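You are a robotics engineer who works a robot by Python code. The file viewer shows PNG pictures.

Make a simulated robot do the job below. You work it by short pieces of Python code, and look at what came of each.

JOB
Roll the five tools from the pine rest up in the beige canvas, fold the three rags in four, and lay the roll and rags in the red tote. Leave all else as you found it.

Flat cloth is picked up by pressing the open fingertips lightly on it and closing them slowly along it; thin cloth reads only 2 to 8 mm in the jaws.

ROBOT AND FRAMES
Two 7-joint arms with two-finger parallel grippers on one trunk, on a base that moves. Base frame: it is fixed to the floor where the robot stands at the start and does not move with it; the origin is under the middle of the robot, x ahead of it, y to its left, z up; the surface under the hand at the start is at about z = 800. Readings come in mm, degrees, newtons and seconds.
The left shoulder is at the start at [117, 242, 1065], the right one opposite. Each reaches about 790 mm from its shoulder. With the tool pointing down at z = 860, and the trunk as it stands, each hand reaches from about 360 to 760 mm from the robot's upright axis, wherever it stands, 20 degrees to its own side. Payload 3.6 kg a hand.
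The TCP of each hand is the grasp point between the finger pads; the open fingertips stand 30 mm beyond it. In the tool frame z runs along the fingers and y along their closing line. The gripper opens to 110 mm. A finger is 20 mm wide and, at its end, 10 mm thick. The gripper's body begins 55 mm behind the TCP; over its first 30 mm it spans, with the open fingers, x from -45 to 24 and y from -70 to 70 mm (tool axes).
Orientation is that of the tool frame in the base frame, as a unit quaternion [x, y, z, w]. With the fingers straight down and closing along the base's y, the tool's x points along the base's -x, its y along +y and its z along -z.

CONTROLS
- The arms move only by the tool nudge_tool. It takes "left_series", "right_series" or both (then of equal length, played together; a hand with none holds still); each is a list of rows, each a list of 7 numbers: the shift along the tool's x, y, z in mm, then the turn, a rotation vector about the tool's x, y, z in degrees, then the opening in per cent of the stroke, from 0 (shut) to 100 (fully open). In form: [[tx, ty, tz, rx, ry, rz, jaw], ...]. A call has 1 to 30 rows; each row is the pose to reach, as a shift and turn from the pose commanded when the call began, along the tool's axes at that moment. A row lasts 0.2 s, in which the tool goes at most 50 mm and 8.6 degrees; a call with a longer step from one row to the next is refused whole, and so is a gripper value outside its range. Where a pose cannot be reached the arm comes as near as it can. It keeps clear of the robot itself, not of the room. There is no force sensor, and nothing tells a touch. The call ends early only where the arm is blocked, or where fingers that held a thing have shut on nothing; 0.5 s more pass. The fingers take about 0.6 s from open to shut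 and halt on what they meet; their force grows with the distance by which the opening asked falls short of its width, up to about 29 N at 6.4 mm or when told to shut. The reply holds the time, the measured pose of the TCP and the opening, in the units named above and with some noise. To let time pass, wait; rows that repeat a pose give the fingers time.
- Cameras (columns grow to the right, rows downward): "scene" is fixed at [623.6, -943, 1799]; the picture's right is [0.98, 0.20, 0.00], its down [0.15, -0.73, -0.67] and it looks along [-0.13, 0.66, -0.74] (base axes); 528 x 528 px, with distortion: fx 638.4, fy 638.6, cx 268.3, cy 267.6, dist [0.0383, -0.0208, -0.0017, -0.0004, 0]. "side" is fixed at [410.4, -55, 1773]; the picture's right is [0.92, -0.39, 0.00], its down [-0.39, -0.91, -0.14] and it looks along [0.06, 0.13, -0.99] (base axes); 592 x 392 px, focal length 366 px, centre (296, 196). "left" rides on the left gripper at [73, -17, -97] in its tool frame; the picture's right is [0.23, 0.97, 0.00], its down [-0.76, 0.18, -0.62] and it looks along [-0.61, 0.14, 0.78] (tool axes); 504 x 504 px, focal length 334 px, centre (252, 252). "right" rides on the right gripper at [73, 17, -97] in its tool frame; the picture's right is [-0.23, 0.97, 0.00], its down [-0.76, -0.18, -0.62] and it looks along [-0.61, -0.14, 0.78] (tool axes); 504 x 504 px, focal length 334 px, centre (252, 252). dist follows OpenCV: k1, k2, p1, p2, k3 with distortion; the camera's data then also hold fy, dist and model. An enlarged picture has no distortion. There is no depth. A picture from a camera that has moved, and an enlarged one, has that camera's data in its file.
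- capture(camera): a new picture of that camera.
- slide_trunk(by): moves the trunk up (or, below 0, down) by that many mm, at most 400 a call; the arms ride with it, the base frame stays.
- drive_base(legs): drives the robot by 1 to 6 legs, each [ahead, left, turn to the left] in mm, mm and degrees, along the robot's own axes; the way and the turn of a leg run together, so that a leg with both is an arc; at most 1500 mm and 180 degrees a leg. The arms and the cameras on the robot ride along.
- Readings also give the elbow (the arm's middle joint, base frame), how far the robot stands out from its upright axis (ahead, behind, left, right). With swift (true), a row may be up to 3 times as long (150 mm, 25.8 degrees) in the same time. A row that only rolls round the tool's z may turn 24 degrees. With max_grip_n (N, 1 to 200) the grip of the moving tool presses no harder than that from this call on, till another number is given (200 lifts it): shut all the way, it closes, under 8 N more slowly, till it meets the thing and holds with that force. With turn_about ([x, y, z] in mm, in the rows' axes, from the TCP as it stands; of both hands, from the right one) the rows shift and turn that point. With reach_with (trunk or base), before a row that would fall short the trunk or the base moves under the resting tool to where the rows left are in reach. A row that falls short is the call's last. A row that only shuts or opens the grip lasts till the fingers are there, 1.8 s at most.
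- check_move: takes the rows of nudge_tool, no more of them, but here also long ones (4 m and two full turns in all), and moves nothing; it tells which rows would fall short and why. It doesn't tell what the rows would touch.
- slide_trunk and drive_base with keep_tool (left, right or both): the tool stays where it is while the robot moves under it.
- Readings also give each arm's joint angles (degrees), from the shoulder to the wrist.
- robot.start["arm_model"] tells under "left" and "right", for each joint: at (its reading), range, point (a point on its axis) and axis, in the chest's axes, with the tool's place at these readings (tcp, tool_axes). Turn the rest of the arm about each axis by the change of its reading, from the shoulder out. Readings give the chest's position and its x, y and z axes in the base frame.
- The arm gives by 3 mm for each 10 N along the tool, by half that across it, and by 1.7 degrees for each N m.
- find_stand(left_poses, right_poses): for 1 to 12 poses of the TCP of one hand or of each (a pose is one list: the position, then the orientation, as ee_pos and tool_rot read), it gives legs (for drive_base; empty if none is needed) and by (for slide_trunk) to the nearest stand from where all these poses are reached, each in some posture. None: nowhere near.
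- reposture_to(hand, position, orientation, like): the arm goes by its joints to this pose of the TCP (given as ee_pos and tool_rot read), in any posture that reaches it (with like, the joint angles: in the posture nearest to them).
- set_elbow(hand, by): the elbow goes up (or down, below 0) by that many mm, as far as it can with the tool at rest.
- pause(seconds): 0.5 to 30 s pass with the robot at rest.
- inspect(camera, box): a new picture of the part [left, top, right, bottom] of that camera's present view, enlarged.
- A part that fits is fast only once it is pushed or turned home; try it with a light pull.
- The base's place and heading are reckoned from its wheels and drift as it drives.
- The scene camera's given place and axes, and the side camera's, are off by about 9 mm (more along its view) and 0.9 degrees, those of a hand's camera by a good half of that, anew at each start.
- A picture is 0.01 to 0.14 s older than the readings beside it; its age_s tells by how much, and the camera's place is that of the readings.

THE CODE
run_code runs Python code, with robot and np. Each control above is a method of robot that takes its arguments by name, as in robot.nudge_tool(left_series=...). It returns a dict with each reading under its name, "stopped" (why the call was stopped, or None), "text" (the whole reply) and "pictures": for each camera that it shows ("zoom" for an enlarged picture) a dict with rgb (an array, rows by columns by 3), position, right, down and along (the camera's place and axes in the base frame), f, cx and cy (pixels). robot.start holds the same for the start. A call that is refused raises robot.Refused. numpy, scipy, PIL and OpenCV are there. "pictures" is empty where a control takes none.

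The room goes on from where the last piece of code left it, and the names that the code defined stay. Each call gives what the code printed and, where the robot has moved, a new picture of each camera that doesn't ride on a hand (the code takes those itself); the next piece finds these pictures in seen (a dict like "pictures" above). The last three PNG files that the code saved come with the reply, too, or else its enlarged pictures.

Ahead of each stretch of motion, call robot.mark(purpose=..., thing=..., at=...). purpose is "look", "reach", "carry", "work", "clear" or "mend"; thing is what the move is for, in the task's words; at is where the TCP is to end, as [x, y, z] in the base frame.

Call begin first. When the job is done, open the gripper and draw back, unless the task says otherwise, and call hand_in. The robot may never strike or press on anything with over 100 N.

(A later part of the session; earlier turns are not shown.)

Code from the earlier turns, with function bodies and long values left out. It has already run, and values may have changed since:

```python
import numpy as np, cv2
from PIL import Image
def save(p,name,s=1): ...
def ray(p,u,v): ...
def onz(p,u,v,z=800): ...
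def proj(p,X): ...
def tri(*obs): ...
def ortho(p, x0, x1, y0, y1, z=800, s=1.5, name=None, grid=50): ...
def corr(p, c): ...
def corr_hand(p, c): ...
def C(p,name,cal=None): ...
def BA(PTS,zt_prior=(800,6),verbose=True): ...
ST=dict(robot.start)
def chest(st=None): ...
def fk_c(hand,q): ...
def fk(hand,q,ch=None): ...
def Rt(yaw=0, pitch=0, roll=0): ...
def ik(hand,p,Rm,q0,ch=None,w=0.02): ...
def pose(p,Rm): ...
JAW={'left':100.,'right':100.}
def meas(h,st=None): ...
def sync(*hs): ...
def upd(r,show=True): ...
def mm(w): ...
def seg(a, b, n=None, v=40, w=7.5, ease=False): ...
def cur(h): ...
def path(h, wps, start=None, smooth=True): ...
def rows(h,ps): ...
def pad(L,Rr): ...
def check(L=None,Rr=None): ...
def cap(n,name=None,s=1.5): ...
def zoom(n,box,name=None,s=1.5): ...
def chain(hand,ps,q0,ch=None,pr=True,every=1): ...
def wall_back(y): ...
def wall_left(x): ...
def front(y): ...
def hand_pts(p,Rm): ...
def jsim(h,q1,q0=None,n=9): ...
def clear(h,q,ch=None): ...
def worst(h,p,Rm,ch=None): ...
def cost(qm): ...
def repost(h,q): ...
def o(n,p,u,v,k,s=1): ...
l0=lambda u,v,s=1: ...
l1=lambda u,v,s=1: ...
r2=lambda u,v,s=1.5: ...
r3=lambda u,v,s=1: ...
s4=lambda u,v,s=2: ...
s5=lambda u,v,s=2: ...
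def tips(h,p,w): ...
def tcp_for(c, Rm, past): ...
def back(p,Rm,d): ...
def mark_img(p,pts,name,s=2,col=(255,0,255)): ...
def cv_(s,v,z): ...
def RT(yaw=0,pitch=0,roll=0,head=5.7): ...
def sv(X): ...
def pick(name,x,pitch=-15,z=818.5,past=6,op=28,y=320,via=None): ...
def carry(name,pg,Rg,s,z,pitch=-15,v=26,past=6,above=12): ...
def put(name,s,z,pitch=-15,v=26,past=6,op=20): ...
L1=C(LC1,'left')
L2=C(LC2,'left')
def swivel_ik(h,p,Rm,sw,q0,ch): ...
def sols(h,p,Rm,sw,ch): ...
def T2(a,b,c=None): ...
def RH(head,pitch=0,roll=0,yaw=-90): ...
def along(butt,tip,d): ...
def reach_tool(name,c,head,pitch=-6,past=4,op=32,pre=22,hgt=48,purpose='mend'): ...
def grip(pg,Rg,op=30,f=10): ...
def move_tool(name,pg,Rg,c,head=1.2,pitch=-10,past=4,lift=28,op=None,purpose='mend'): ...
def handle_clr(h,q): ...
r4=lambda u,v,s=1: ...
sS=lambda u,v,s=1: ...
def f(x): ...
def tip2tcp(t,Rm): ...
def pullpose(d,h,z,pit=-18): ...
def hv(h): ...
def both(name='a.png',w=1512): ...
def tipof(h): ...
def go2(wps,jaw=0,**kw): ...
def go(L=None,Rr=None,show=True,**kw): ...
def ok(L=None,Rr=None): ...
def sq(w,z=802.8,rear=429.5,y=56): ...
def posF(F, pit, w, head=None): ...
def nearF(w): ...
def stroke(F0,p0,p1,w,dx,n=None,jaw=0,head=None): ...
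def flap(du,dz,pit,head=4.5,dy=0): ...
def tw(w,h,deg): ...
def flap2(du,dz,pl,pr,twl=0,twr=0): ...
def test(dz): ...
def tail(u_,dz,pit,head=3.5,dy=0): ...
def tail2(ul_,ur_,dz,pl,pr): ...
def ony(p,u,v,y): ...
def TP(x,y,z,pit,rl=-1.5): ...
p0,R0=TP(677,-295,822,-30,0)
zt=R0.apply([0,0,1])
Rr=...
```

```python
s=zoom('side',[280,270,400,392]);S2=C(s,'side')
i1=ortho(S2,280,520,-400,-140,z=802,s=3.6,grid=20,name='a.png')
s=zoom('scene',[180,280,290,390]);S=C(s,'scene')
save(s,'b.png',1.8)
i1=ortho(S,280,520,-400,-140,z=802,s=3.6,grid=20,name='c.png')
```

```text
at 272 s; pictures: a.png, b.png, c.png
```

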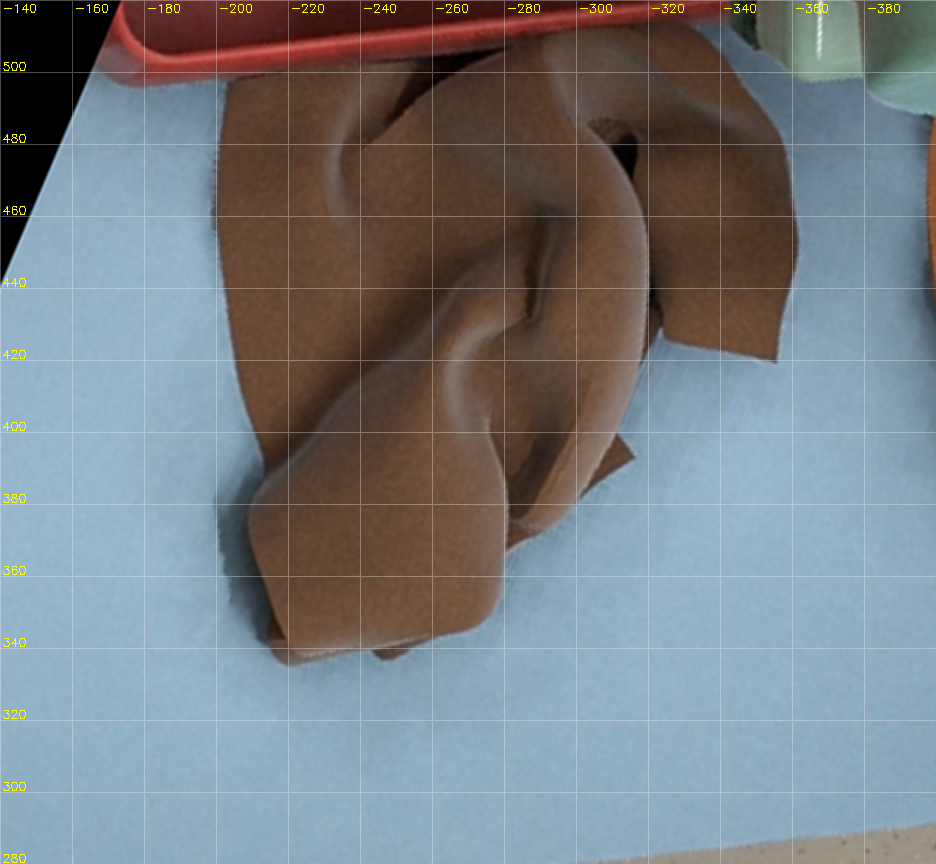

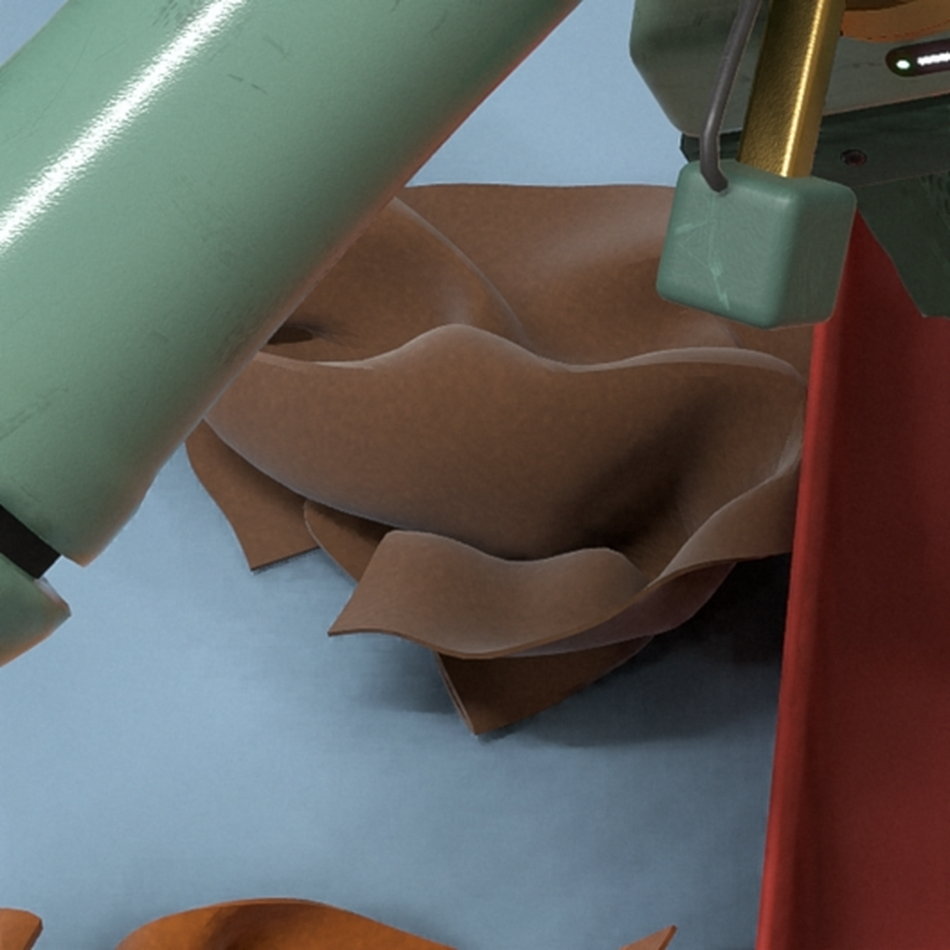

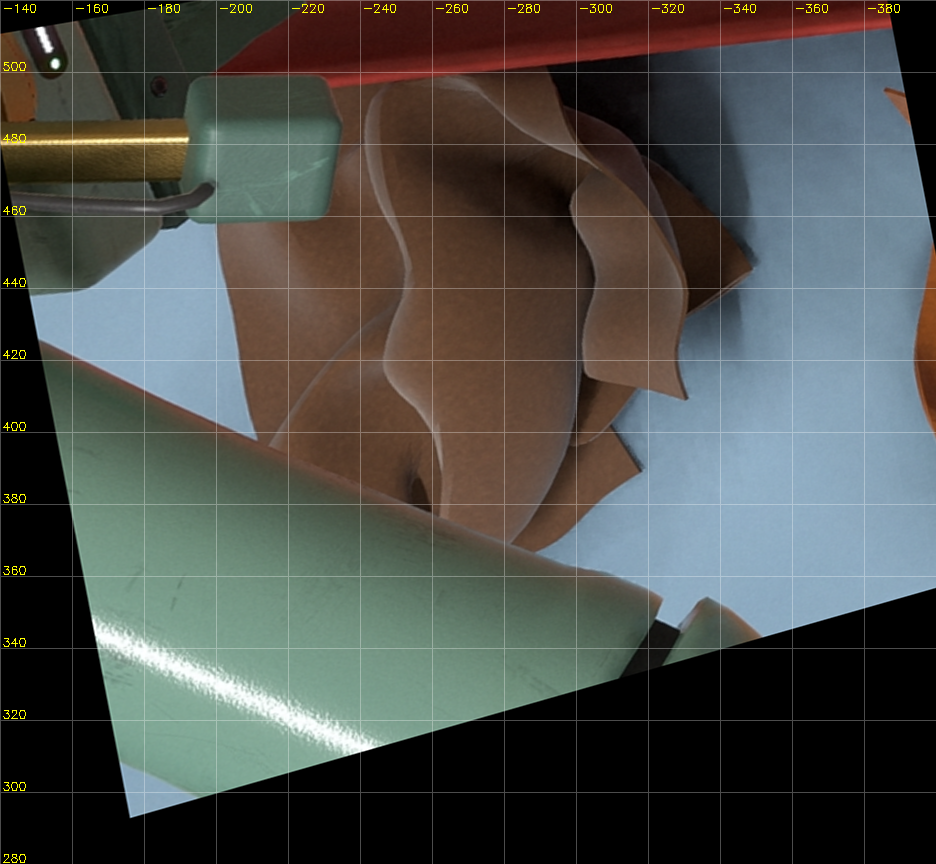

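```python
robot.mark(purpose='reach',thing='brown rag',at=[418,-342,850])
r=robot.slide_trunk(by=160,keep_tool='right'); upd(r,True); sync()
print(ST['chest position'], handle_clr('left',np.array(ST['left_joint angles'])))
RS=RH(20,-50,0,90); zt=RS.apply([0,0,1])
tS=np.array([441,-336,829.])
pS=tip2tcp(tS,RS)
Rr=path('right',[((470,-335,935),RH(14,-40,0,90),34,3),(pS-60*zt,RS,34,4)])
ok(None,Rr); q=chain('right',Rr+[(pS,RS)],ST['right_joint angles'],every=2)
go(None,Rr,max_grip_n=14)
b=cap('right','a.png')
s=zoom('scene',[170,280,290,400],'b.png',1.5)
```

```text
t 274.5 stopped None
  left [ 431.1  184.6 1065.3] err [  0.2  -0.4 159.3] ang 0.0 w 29.4 q [15, 37, -27, 130, 37, -99, -15] elb [75, 322, 1081]
  right [ 574.2 -303.1  950.3] err [-0.8 -0.1  0.3] ang 0.1 w 44.8 q [42, 34, -47, 84, 63, -89, -29] elb [265, -476, 1130]
[17.8, -102.7, 1328.1] 43.09321126709284
check: every row is in reach
[539, -314, 945] e0.0 [34, 41, -46, 96, 56, -82, -28] elb [228, -512, 1124] wr [451, -328, 1113]
[472, -334, 934] e0.0 [17, 52, -44, 112, 35, -62, -26] elb [155, -567, 1131] wr [354, -364, 1079]
[423, -347, 911] e0.0 [3, 57, -41, 116, 17, -49, -22] elb [109, -588, 1140] wr [295, -387, 1045]
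[376, -360, 887] e0.0 [-13, 56, -34, 115, -5, -35, -17] elb [60, -594, 1142] wr [239, -409, 1009]
[419, -344, 848] e0.0 [-1, 49, -41, 102, -3, -31, -23] elb [91, -562, 1107] wr [283, -394, 970]
t 277.1 stopped None
  left [ 430.6  184.9 1065.3] err [-0.5  0.3  0. ] ang 0.2 w 29.4 q [15, 37, -27, 130, 37, -99, -15] elb [74, 323, 1080]
  right [ 377.  -360.1  886. ] err [ 0.8 -0.5 -0.9] ang 0.3 w 33.9 q [-12, 57, -36, 115, -6, -36, -15] elb [65, -596, 1144]
at 277 s; pictures: scene, side, a.png, b.png
```

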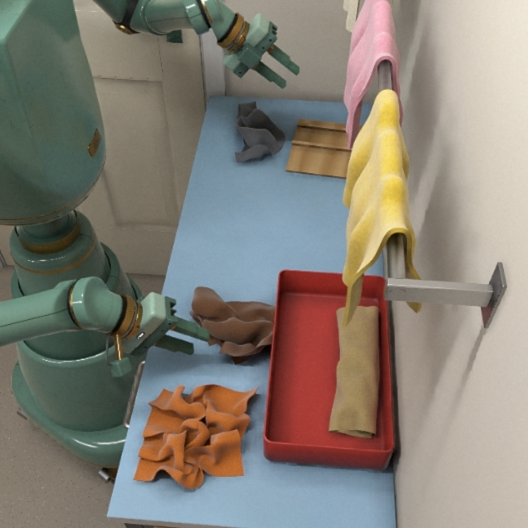

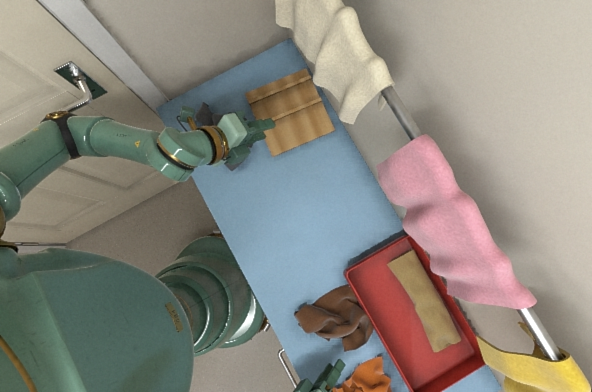

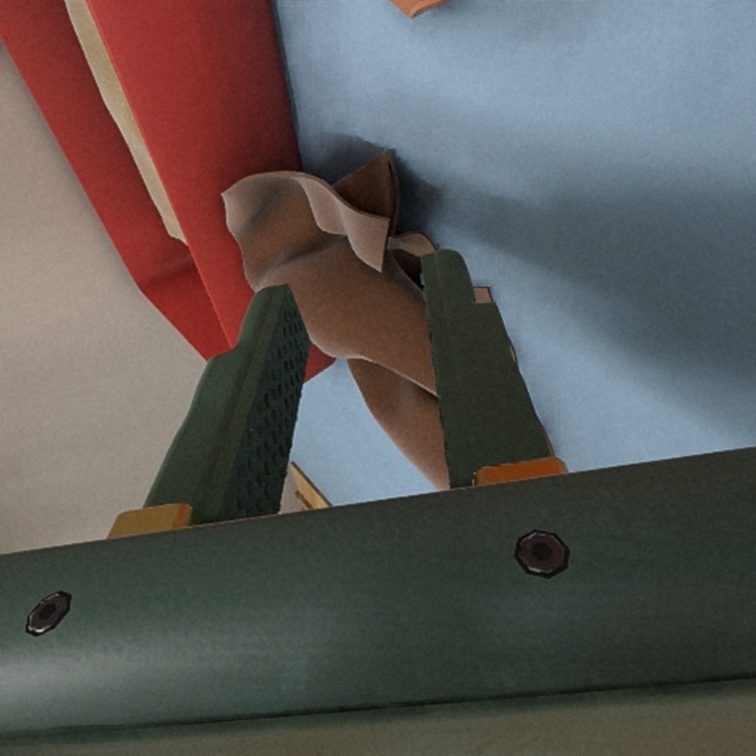

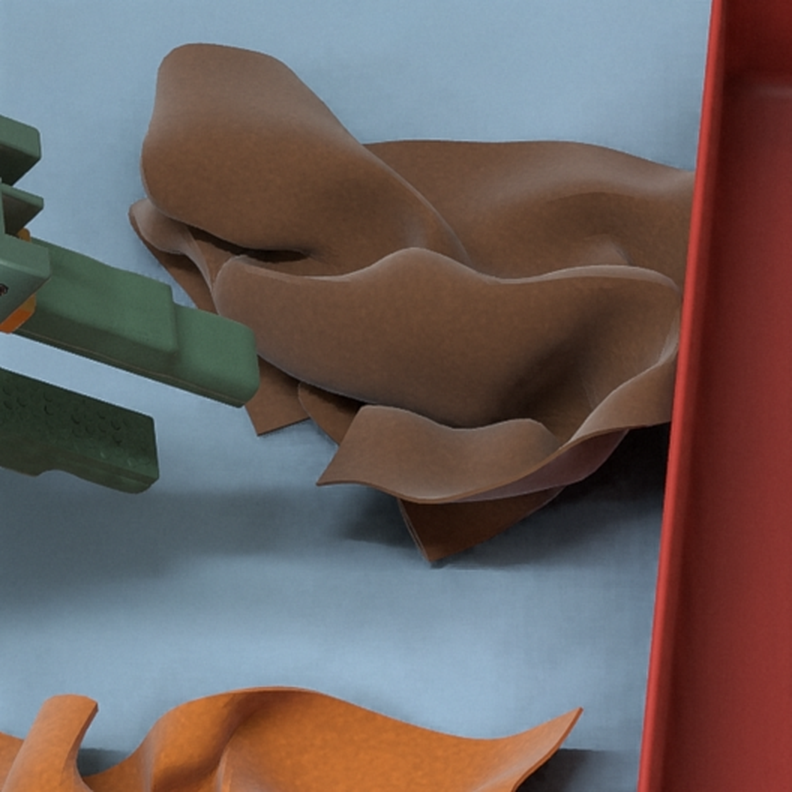

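```python
B=C(b,'right');S=C(s,'scene')
s2=zoom('side',[280,270,400,392],'c.png',1.5);S2=C(s2,'side')
def tri2(*rs):
    A_=np.zeros((3,3));b_=np.zeros(3);R_=[]
    for p,u,v in rs:
        o,d=ray(p,u,v);d=d/np.linalg.norm(d);M=np.eye(3)-np.outer(d,d);A_+=M;b_+=M@o;R_.append((o,M))
    x=np.linalg.solve(A_,b_); return x,[round(float(np.linalg.norm(M@(x-o))),1) for o,M in R_]
print('S',tri2((B,382/1.5,272/1.5),(S,317/1.5,484/1.5)))
print('T',tri2((B,391/1.5,150/1.5),(S,432/1.5,562/1.5)))
print('T on table',onz(B,391/1.5,150/1.5,804),onz(S,432/1.5,562/1.5,801))
print('Q on table',onz(B,491/1.5,287/1.5,804),onz(S,258/1.5,434/1.5,801))
p,Rm=meas('right')
for sy in(-1,1):
  for sx in (-10,10):
    t=p+Rm.apply([sx,sy*17,30]); print(sy,sx,t,proj(S,t[None])*1.5)
```

```text
S (array([ 414.5, -349. ,  844.7]), [7.5, 7.5])
T (array([ 447.8, -354.6,  811.4]), [0.2, 0.2])
T on table [ 455.6 -348.3  804. ] [ 446.  -348.7  801. ]
Q on table [ 398.9 -317.6  804. ] [ 388.9 -317.2  801. ]
-1 -10 [ 405.4 -339.1  879.6] [[277.6 347. ]]
-1 10 [ 412.3 -357.9  879.6] [[285.6 409.9]]
1 -10 [ 384.8 -346.7  853.6] [[201.8 413.6]]
1 10 [ 391.6 -365.5  853.7] [[208.8 476.3]]
at 277 s; pictures: c.png
```

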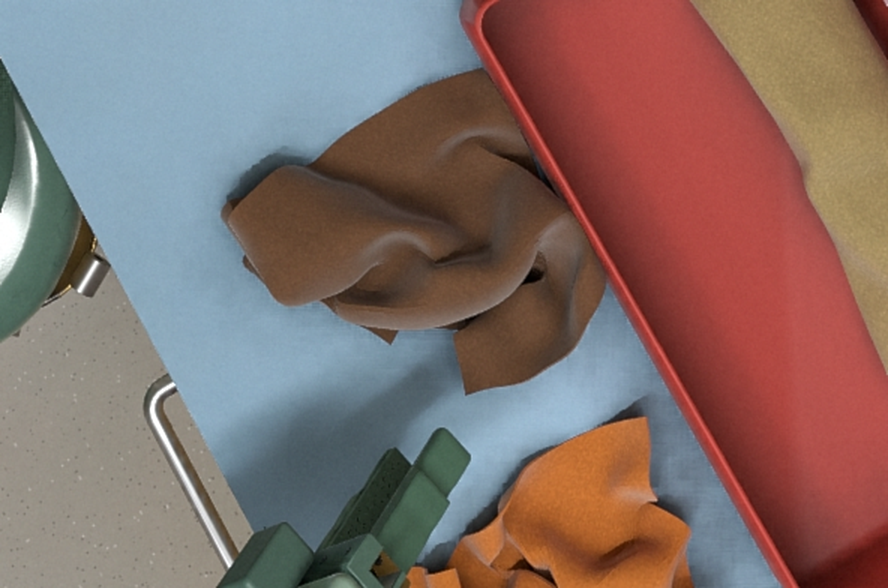

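```python
print([onz(B,382/1.5,272/1.5,z) for z in(830,833,836)])
Sx=onz(B,382/1.5,272/1.5,833)
tS=np.array([Sx[0]+20,Sx[1]+9,830.5]); pS=tip2tcp(tS,RS); print(tS)
Rr=path('right',[(pS-28*zt+[0,0,-2],RS,34,2),(pS,RS,32,3)])
go(None,Rr,max_grip_n=14)
b=cap('right','a.png')
s=zoom('scene',[170,280,290,400],'b.png',1.5)
```

```text
[array([ 431.8, -318.8,  830. ]), array([ 428.6, -322.7,  833. ]), array([ 425.3, -326.6,  836. ])]
[ 448.6 -313.7  830.5]
t 278.6 stopped None
  left [ 430.4  185.  1065.5] err [-0.7  0.4  0.2] ang 0.2 w 29.4 q [15, 37, -27, 130, 37, -99, -15] elb [74, 323, 1080]
  right [ 427.8 -321.8  849.6] err [ 0.8 -0.2 -0.2] ang 0.1 w 31.0 q [2, 46, -44, 102, -2, -35, -23] elb [102, -551, 1097]
at 279 s; pictures: scene, side, a.png, b.png
```

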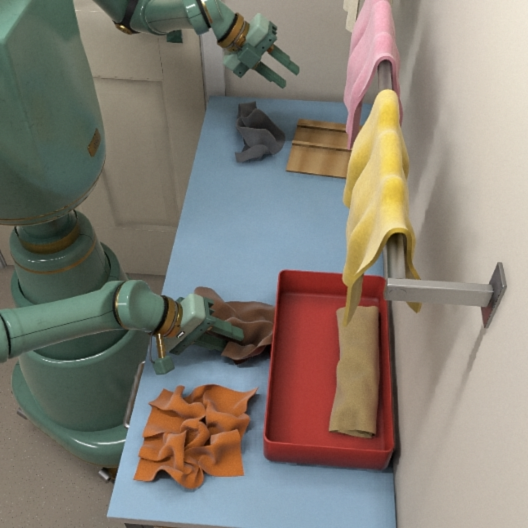

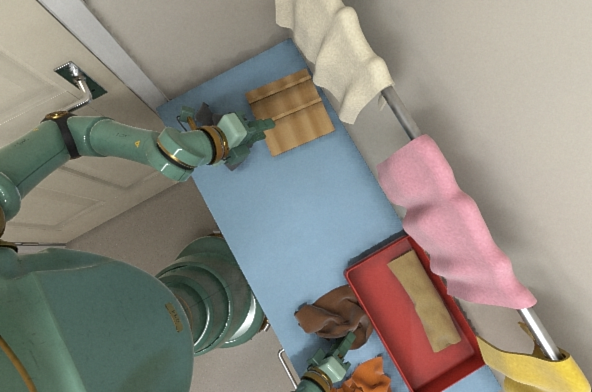

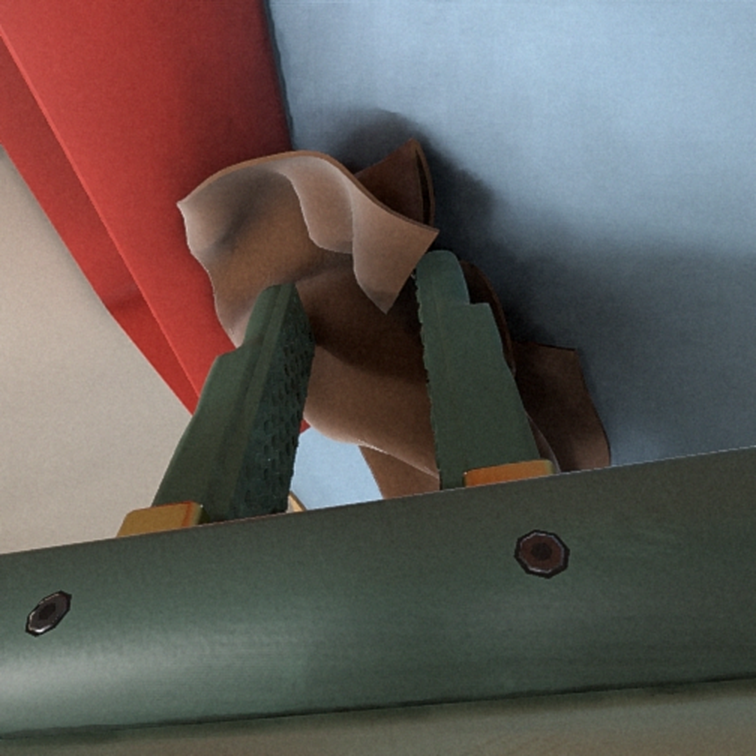

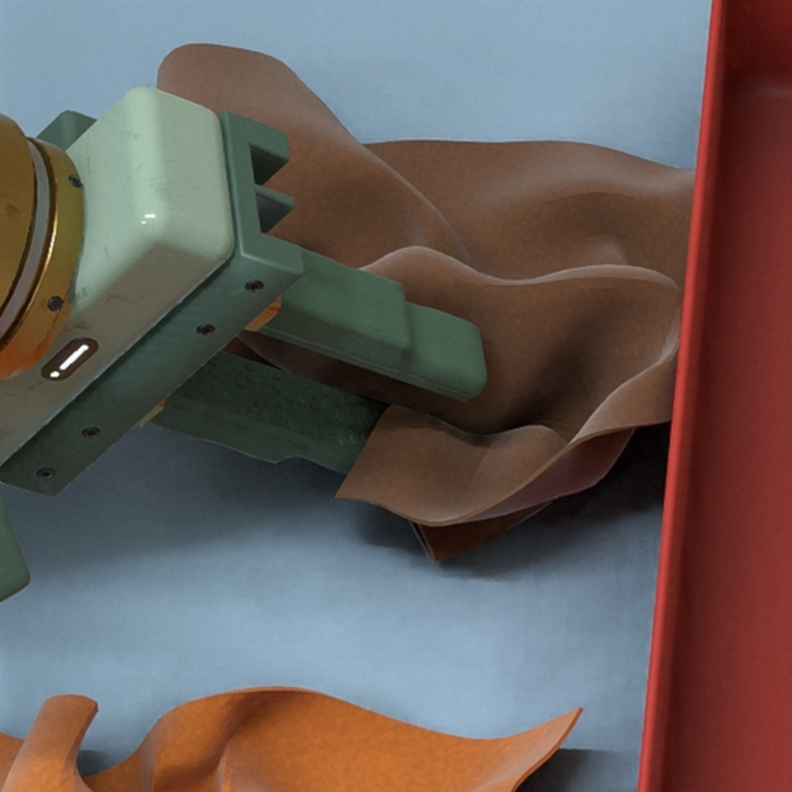

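```python
B=C(b,'right');S=C(s,'scene')
def shifted(P,off):
    Q=dict(P);Q['position']=np.array(P['position'])+np.array(off,float);return Q
Ss=shifted(S,[10.5,0,3])
s2=zoom('side',[280,270,400,392],'c.png',1.5);S2=C(s2,'side')
print('S',tri2((B,438/1.5,232/1.5),(Ss,336/1.5,496/1.5)))
print('ridge',tri2((B,388/1.5,312/1.5),(Ss,388/1.5,406/1.5)))
print('edge low',tri2((B,355/1.5,180/1.5),(Ss,432/1.5,525/1.5)))
p,Rm=meas('right')
for sy in(-1,1):
  for sx in (-10,10):
    t=p+Rm.apply([sx,sy*15.5,30]); print(sy,sx,t,proj(Ss,t[None])*1.5)
```

```text
S (array([ 430.1, -346.1,  826.3]), [0.4, 0.4])
ridge (array([ 438.6, -319.2,  832.1]), [0.0, 0.0])
edge low (array([ 456.9, -347.4,  825.5]), [2.4, 2.4])
-1 -10 [ 455.3 -301.1  842.2] [[460.6 340.8]]
-1 10 [ 462.2 -319.9  842.2] [[470.4 400.9]]
1 -10 [ 436.6 -308.   818.4] [[392.4 399.2]]
1 10 [ 443.5 -326.8  818.5] [[401.2 459.2]]
at 279 s; pictures: c.png
```

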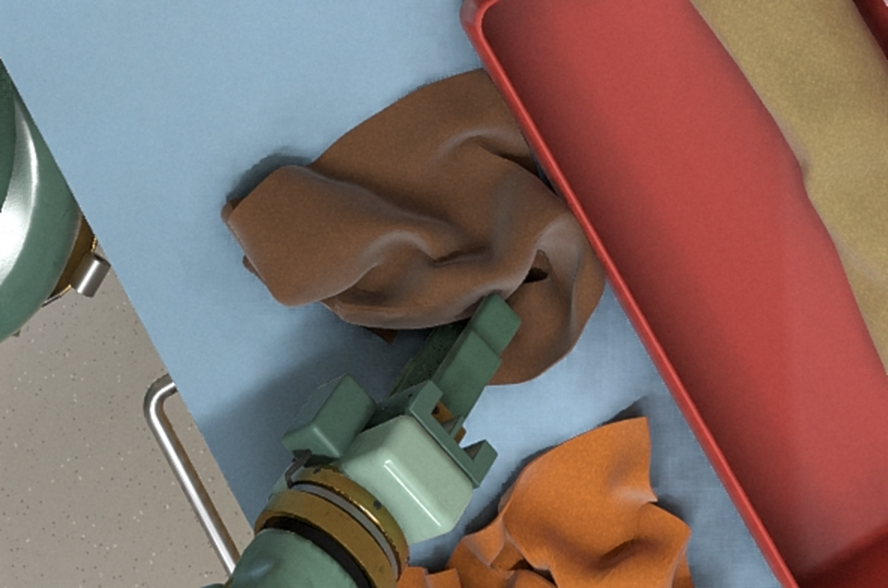

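```python
p1=pS+[-8,-6,-1]
p2=pS+[-5,-24,-3]
p3=pS+[5,-22,-4]
Rr=path('right',[(p1,RS,31,1),(p2,RS,30,2),(p3,RS,28,2),(p3+[0,0,-1],RS,0,4),(None,None,0,2)],smooth=False)
go(None,Rr,max_grip_n=14)
b=cap('right','a.png')
s=zoom('scene',[170,280,290,400],'b.png',1.5)
```

```text
t 281.9 stopped None
  left [ 430.4  185.1 1065.6] err [-0.7  0.5  0.3] ang 0.2 w 29.4 q [15, 37, -27, 130, 37, -99, -15] elb [74, 323, 1080]
  right [ 432.4 -344.2  844.1] err [ 0.4 -0.6 -0.7] ang 0.1 w 2.2 q [2, 49, -43, 100, -3, -30, -23] elb [102, -559, 1105]
at 282 s; pictures: scene, side, a.png, b.png
```

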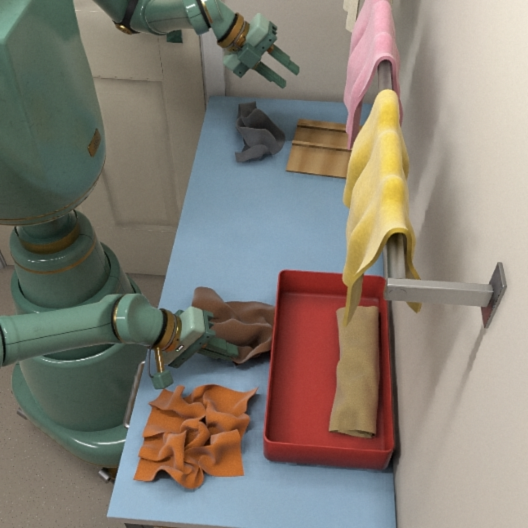

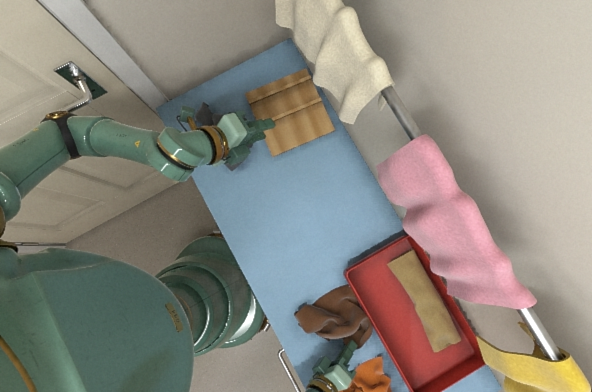

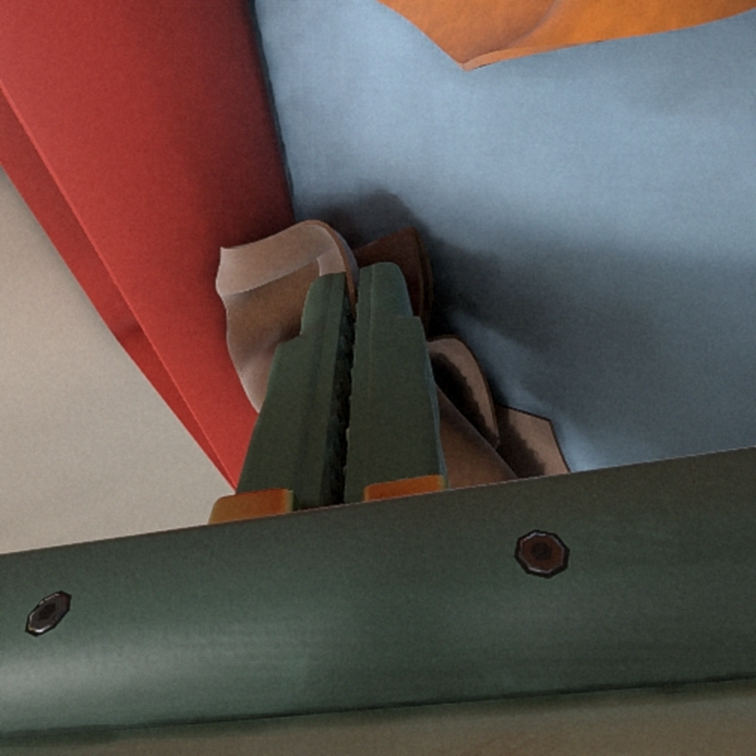

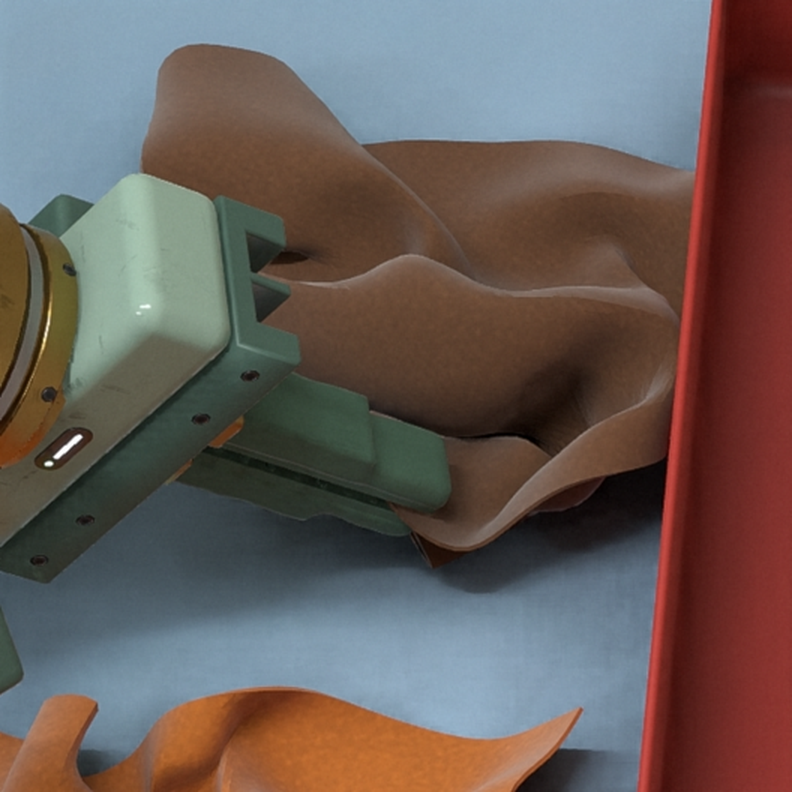

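```python
robot.mark(purpose='carry',thing='brown rag',at=[440,-60,1190])
Rh=RH(15,-45,0,90)
Rr=path('right',[((415,-335,900),RS,0,2),((405,-300,1020),RS,0,4),((420,-220,1130),Rh,0,4),((440,-130,1185),Rh,0,3),((445,-60,1195),Rh,0,3)])
ok(None,Rr); q=chain('right',Rr,ST['right_joint angles'],every=3)
go(None,Rr,max_grip_n=14)
a,b=both()
s=zoom('scene',[150,60,370,320],'b.png',1.8)
s=zoom('side',[220,140,400,320],'c.png',1.5)
```

```text
check: every row is in reach
[423, -339, 872] e0.0 [1, 52, -42, 107, 1, -36, -21] elb [99, -572, 1118] wr [287, -389, 995]
[410, -318, 960] e0.0 [2, 59, -40, 126, 14, -53, -19] elb [106, -595, 1148] wr [273, -367, 1082]
[409, -280, 1048] e0.0 [12, 55, -39, 140, 34, -80, -15] elb [140, -581, 1140] wr [273, -326, 1173]
[421, -218, 1128] e0.0 [31, 34, -40, 142, 62, -126, 2] elb [225, -483, 1100] wr [291, -253, 1263]
[439, -131, 1182] e0.0 [46, 14, -45, 131, 77, -152, 20] elb [291, -373, 1115] wr [309, -166, 1316]
[445, -60, 1195] e0.0 [51, 3, -51, 119, 74, -153, 23] elb [307, -308, 1134] wr [315, -95, 1329]
t 285.7 stopped None
  left [ 430.5  184.8 1065.6] err [-0.6  0.2  0.3] ang 0.2 w 29.4 q [15, 37, -27, 130, 37, -99, -15] elb [75, 323, 1080]
  right [ 445.7  -60.8 1195. ] err [ 0.7 -0.8  0. ] ang 0.2 w 2.6 q [58, 7, -56, 120, 77, -148, 28] elb [327, -329, 1159]
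at 287 s; pictures: scene, side, a.png, b.png, c.png
```

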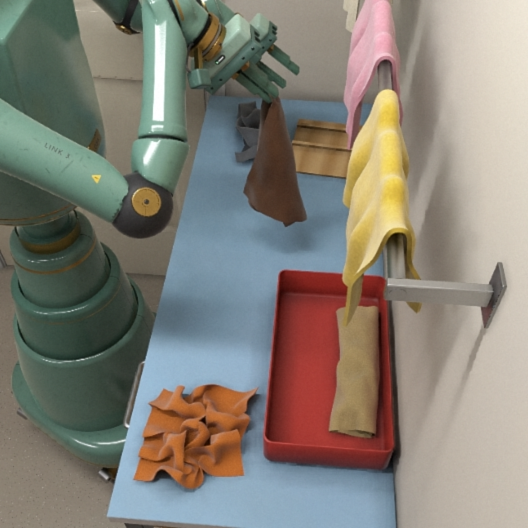

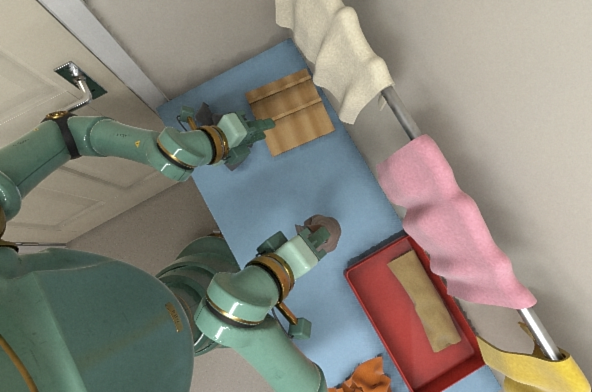

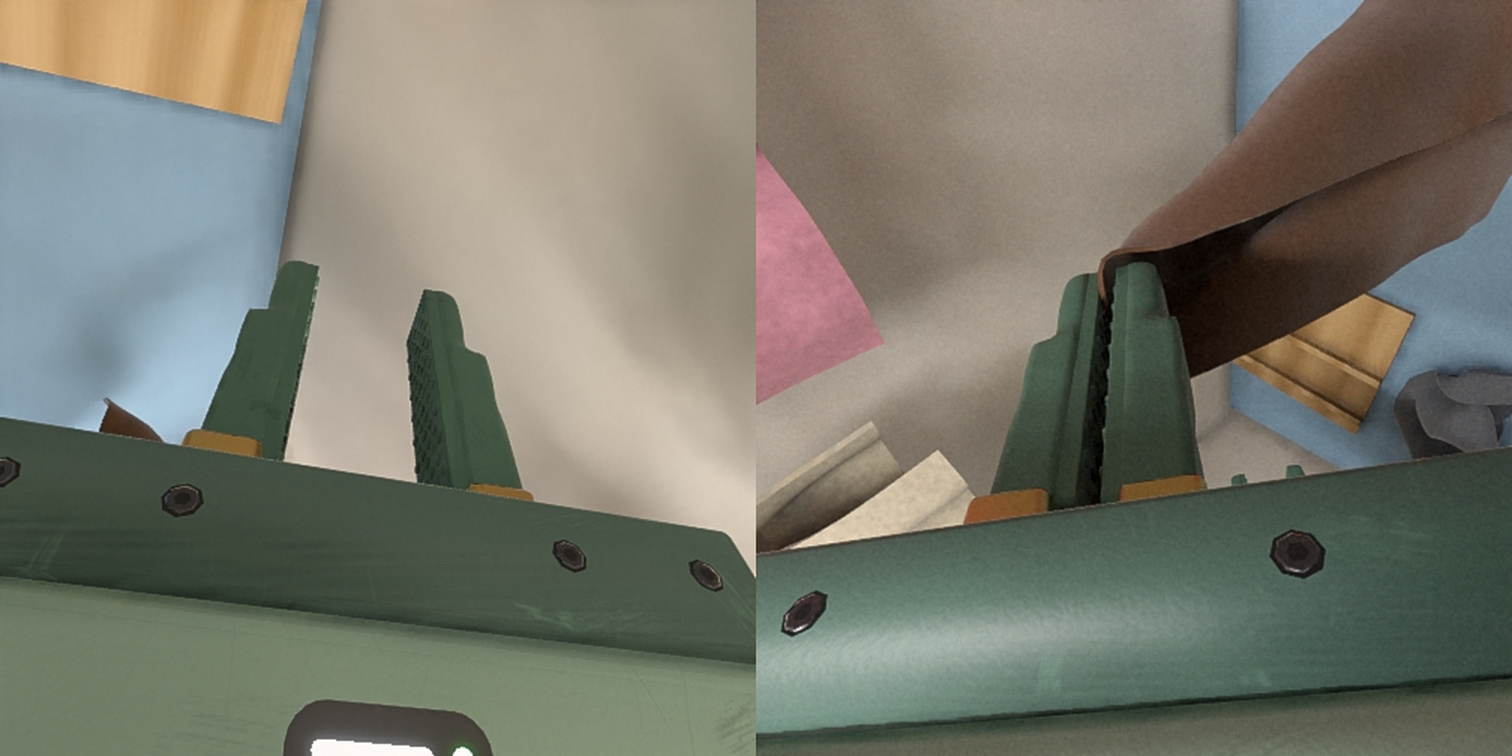

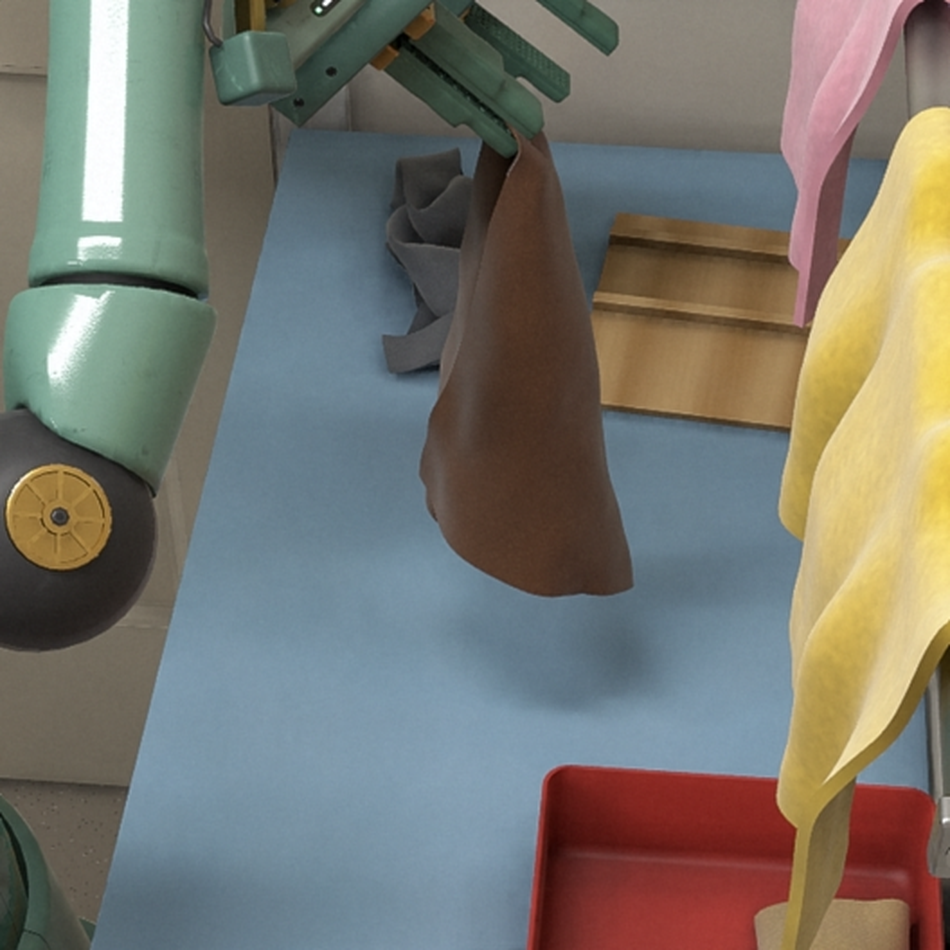

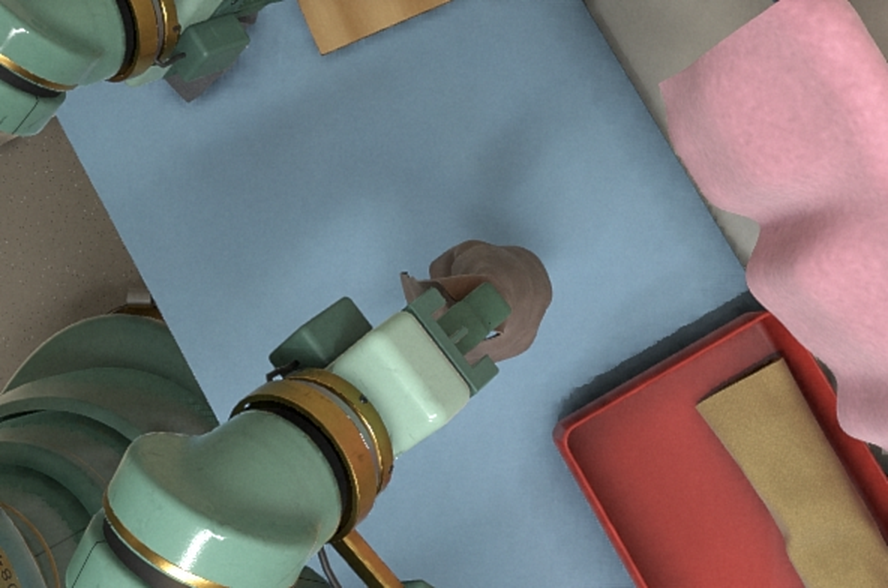

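```python
a,b=both()
s=zoom('scene',[210,80,350,250],'b.png',1.8);S=C(s,'scene')
s2=zoom('side',[280,195,360,275],'c.png',1.5);S2=C(s2,'side')
print(tipof('right'))
for z in range(850,1200,50): print(z,proj(S,np.array([[455,-55,z]]))*1.8)
```

```text
[ 465.5  -54.5 1173.8]
850 [[422.4 846. ]]
900 [[423. 748.]]
950 [[423.7 643.9]]
1000 [[424.4 533.2]]
1050 [[425.1 415.1]]
1100 [[425.9 288.9]]
1150 [[426.8 153.8]]
at 290 s; pictures: a.png, b.png, c.png
```

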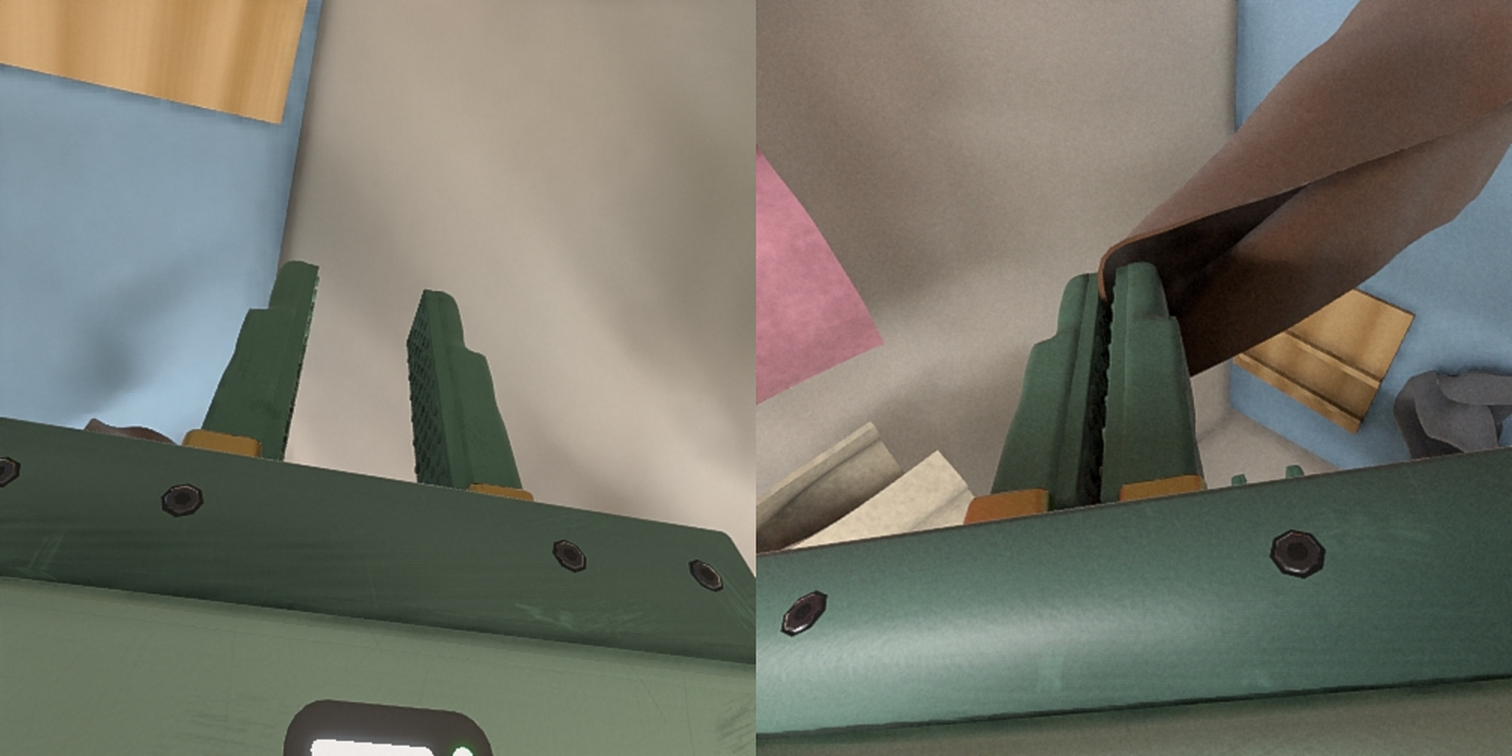

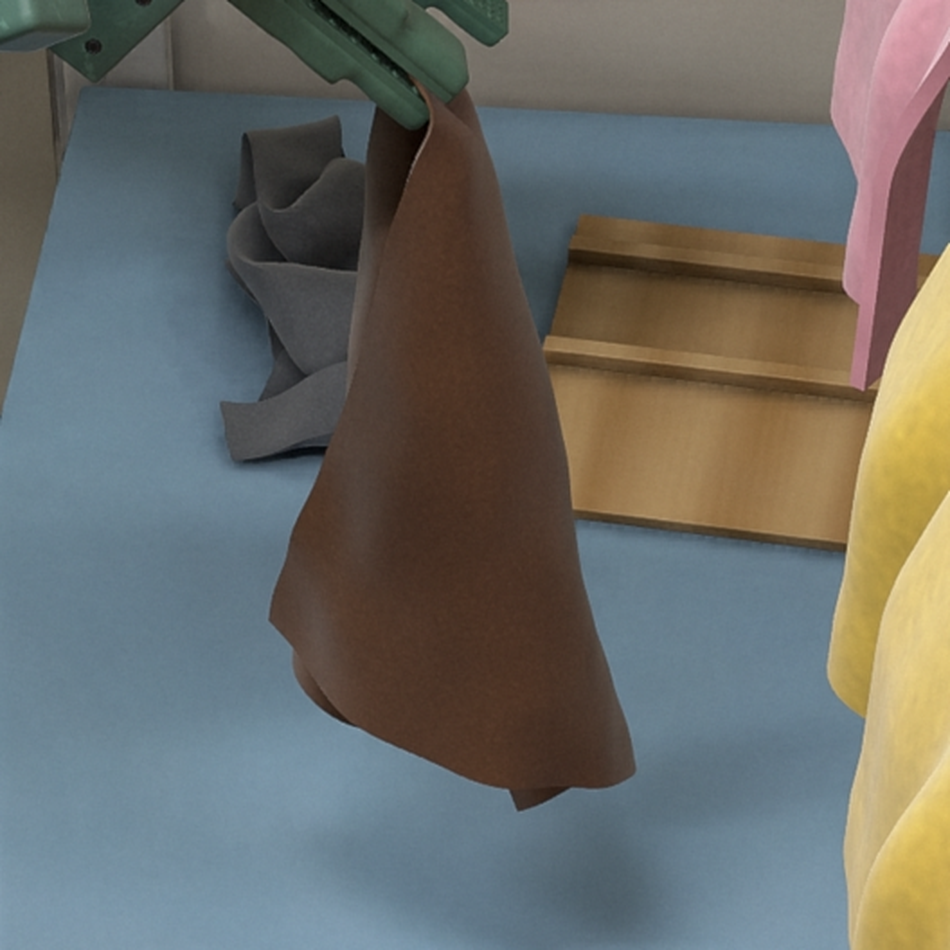

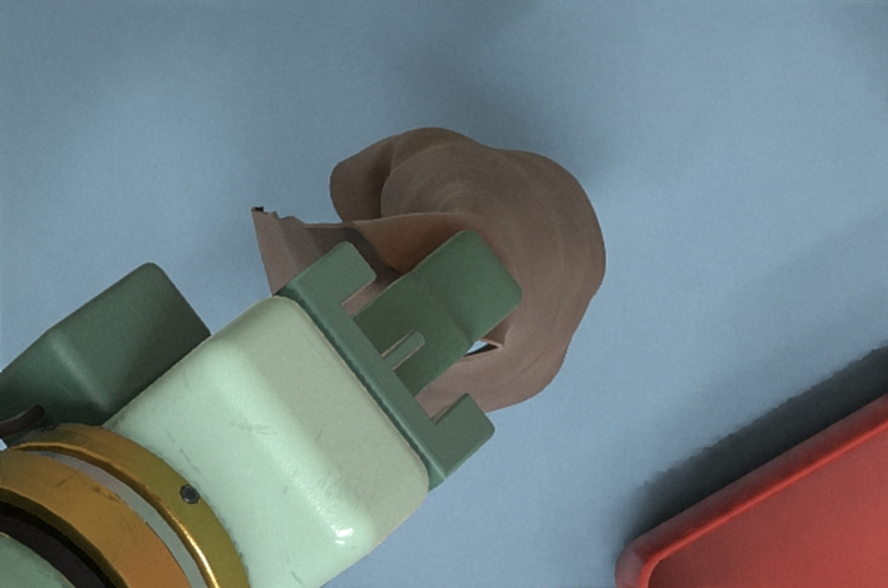

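```python
print([onz(S2,255/1.5,210/1.5,z).round() for z in(930,960,990)])
print(tri2((S2,255/1.5,210/1.5),(S,270/1.8,620/1.8)))
print([onz(S2,333/1.5,180/1.5,z).round() for z in(900,930,960)])
for k in range(3):
    s2=zoom('side',[280,195,360,275]); s=zoom('scene',[210,80,350,250])
    if k==0: L1=[];L2=[]
    L1.append(s2['rgb'][50:330,120:440]);L2.append(s['rgb'][200:480,100:420])
Image.fromarray(np.vstack([np.hstack(L1),np.hstack(L2)]).astype(np.uint8)).resize((1440,840),Image.LANCZOS).save('a.png')
```

```text
[array([427., -10., 930.]), array([426., -11., 960.]), array([426., -13., 990.])]
(array([409.6, -13.9, 917.7]), [17.9, 17.9])
[array([455.,  -9., 900.]), array([453., -11., 930.]), array([452., -12., 960.])]
at 290 s; pictures: a.png
```

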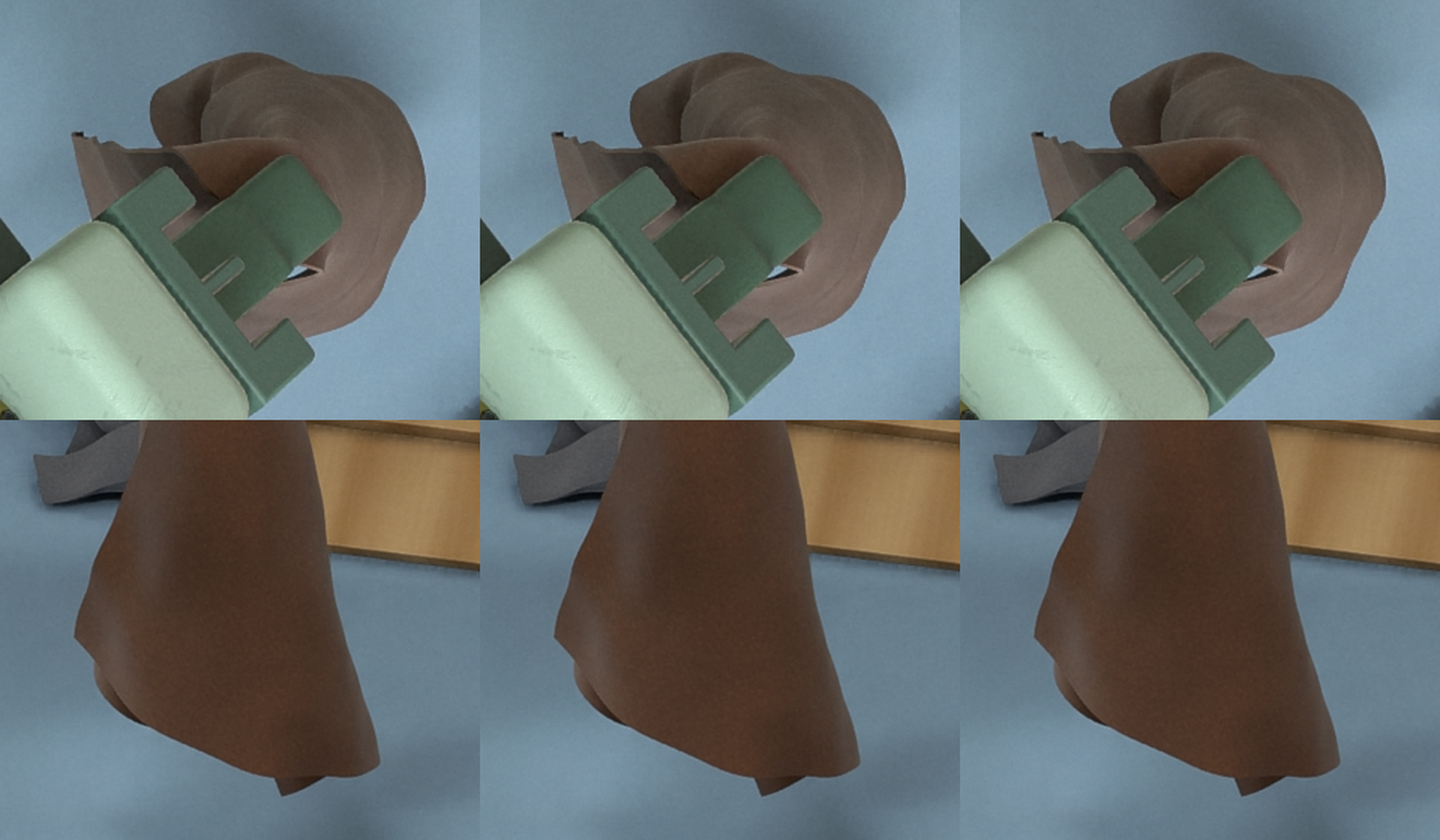

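```python
robot.mark(purpose='reach',thing='brown rag',at=[426,0,965])
RA=RH(8,-15,-42)
L=path('left',[(tip2tcp([425,75,1000],RA),RA,45,8)])
ok(L,None); q=chain('left',L,ST['left_joint angles'],every=2); print([round(handle_clr('left',x)) for x in q])
```

```text
check: every row is in reach
[429, 173, 1060] e0.0 [16, 36, -25, 129, 44, -98, -15] elb [77, 322, 1080] wr [293, 165, 1193]
[425, 150, 1049] e0.0 [17, 36, -23, 126, 58, -96, -15] elb [82, 322, 1081] wr [306, 178, 1194]
[421, 127, 1038] e0.0 [17, 36, -22, 122, 71, -92, -17] elb [85, 321, 1081] wr [322, 192, 1187]
[417, 105, 1027] e0.0 [18, 34, -21, 116, 83, -89, -21] elb [89, 315, 1078] wr [340, 203, 1170]
[415, 93, 1022] e0.0 [18, 33, -21, 113, 89, -88, -24] elb [91, 310, 1075] wr [349, 208, 1158]
[44, 44, 45, 45, 46, 47, 50, 53]
at 290 s; pictures: scene, side
```

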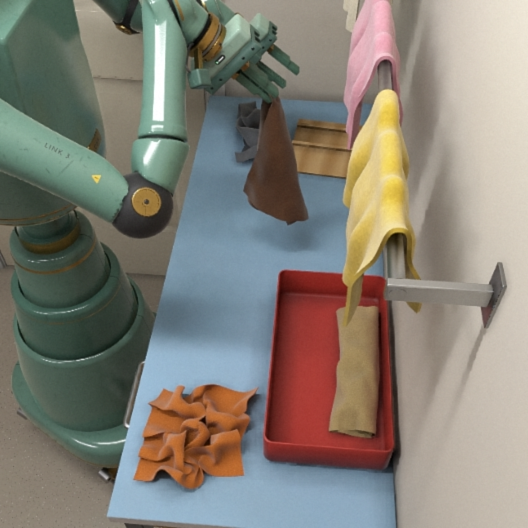

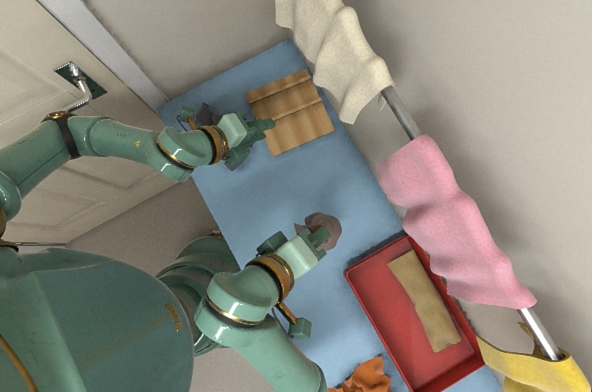

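```python
go(L,None,max_grip_n=14)
a=cap('left','a.png');A=C(a,'left')
s2=zoom('side',[280,195,360,275],'c.png',1.5);S2=C(s2,'side')
z=zoom('left',[120,60,400,340],'b.png',1.7)
```

```text
t 292.5 stopped None
  left [ 413.7   93.3 1022.2] err [-0.9  0.2  0.7] ang 0.3 w 44.5 q [18, 33, -21, 113, 89, -87, -24] elb [89, 311, 1076]
  right [ 445.6  -60.7 1194.8] err [ 0.6 -0.7 -0.2] ang 0.2 w 2.6 q [58, 7, -56, 120, 77, -148, 27] elb [326, -329, 1159]
at 293 s; pictures: scene, side, a.png, c.png, b.png
```

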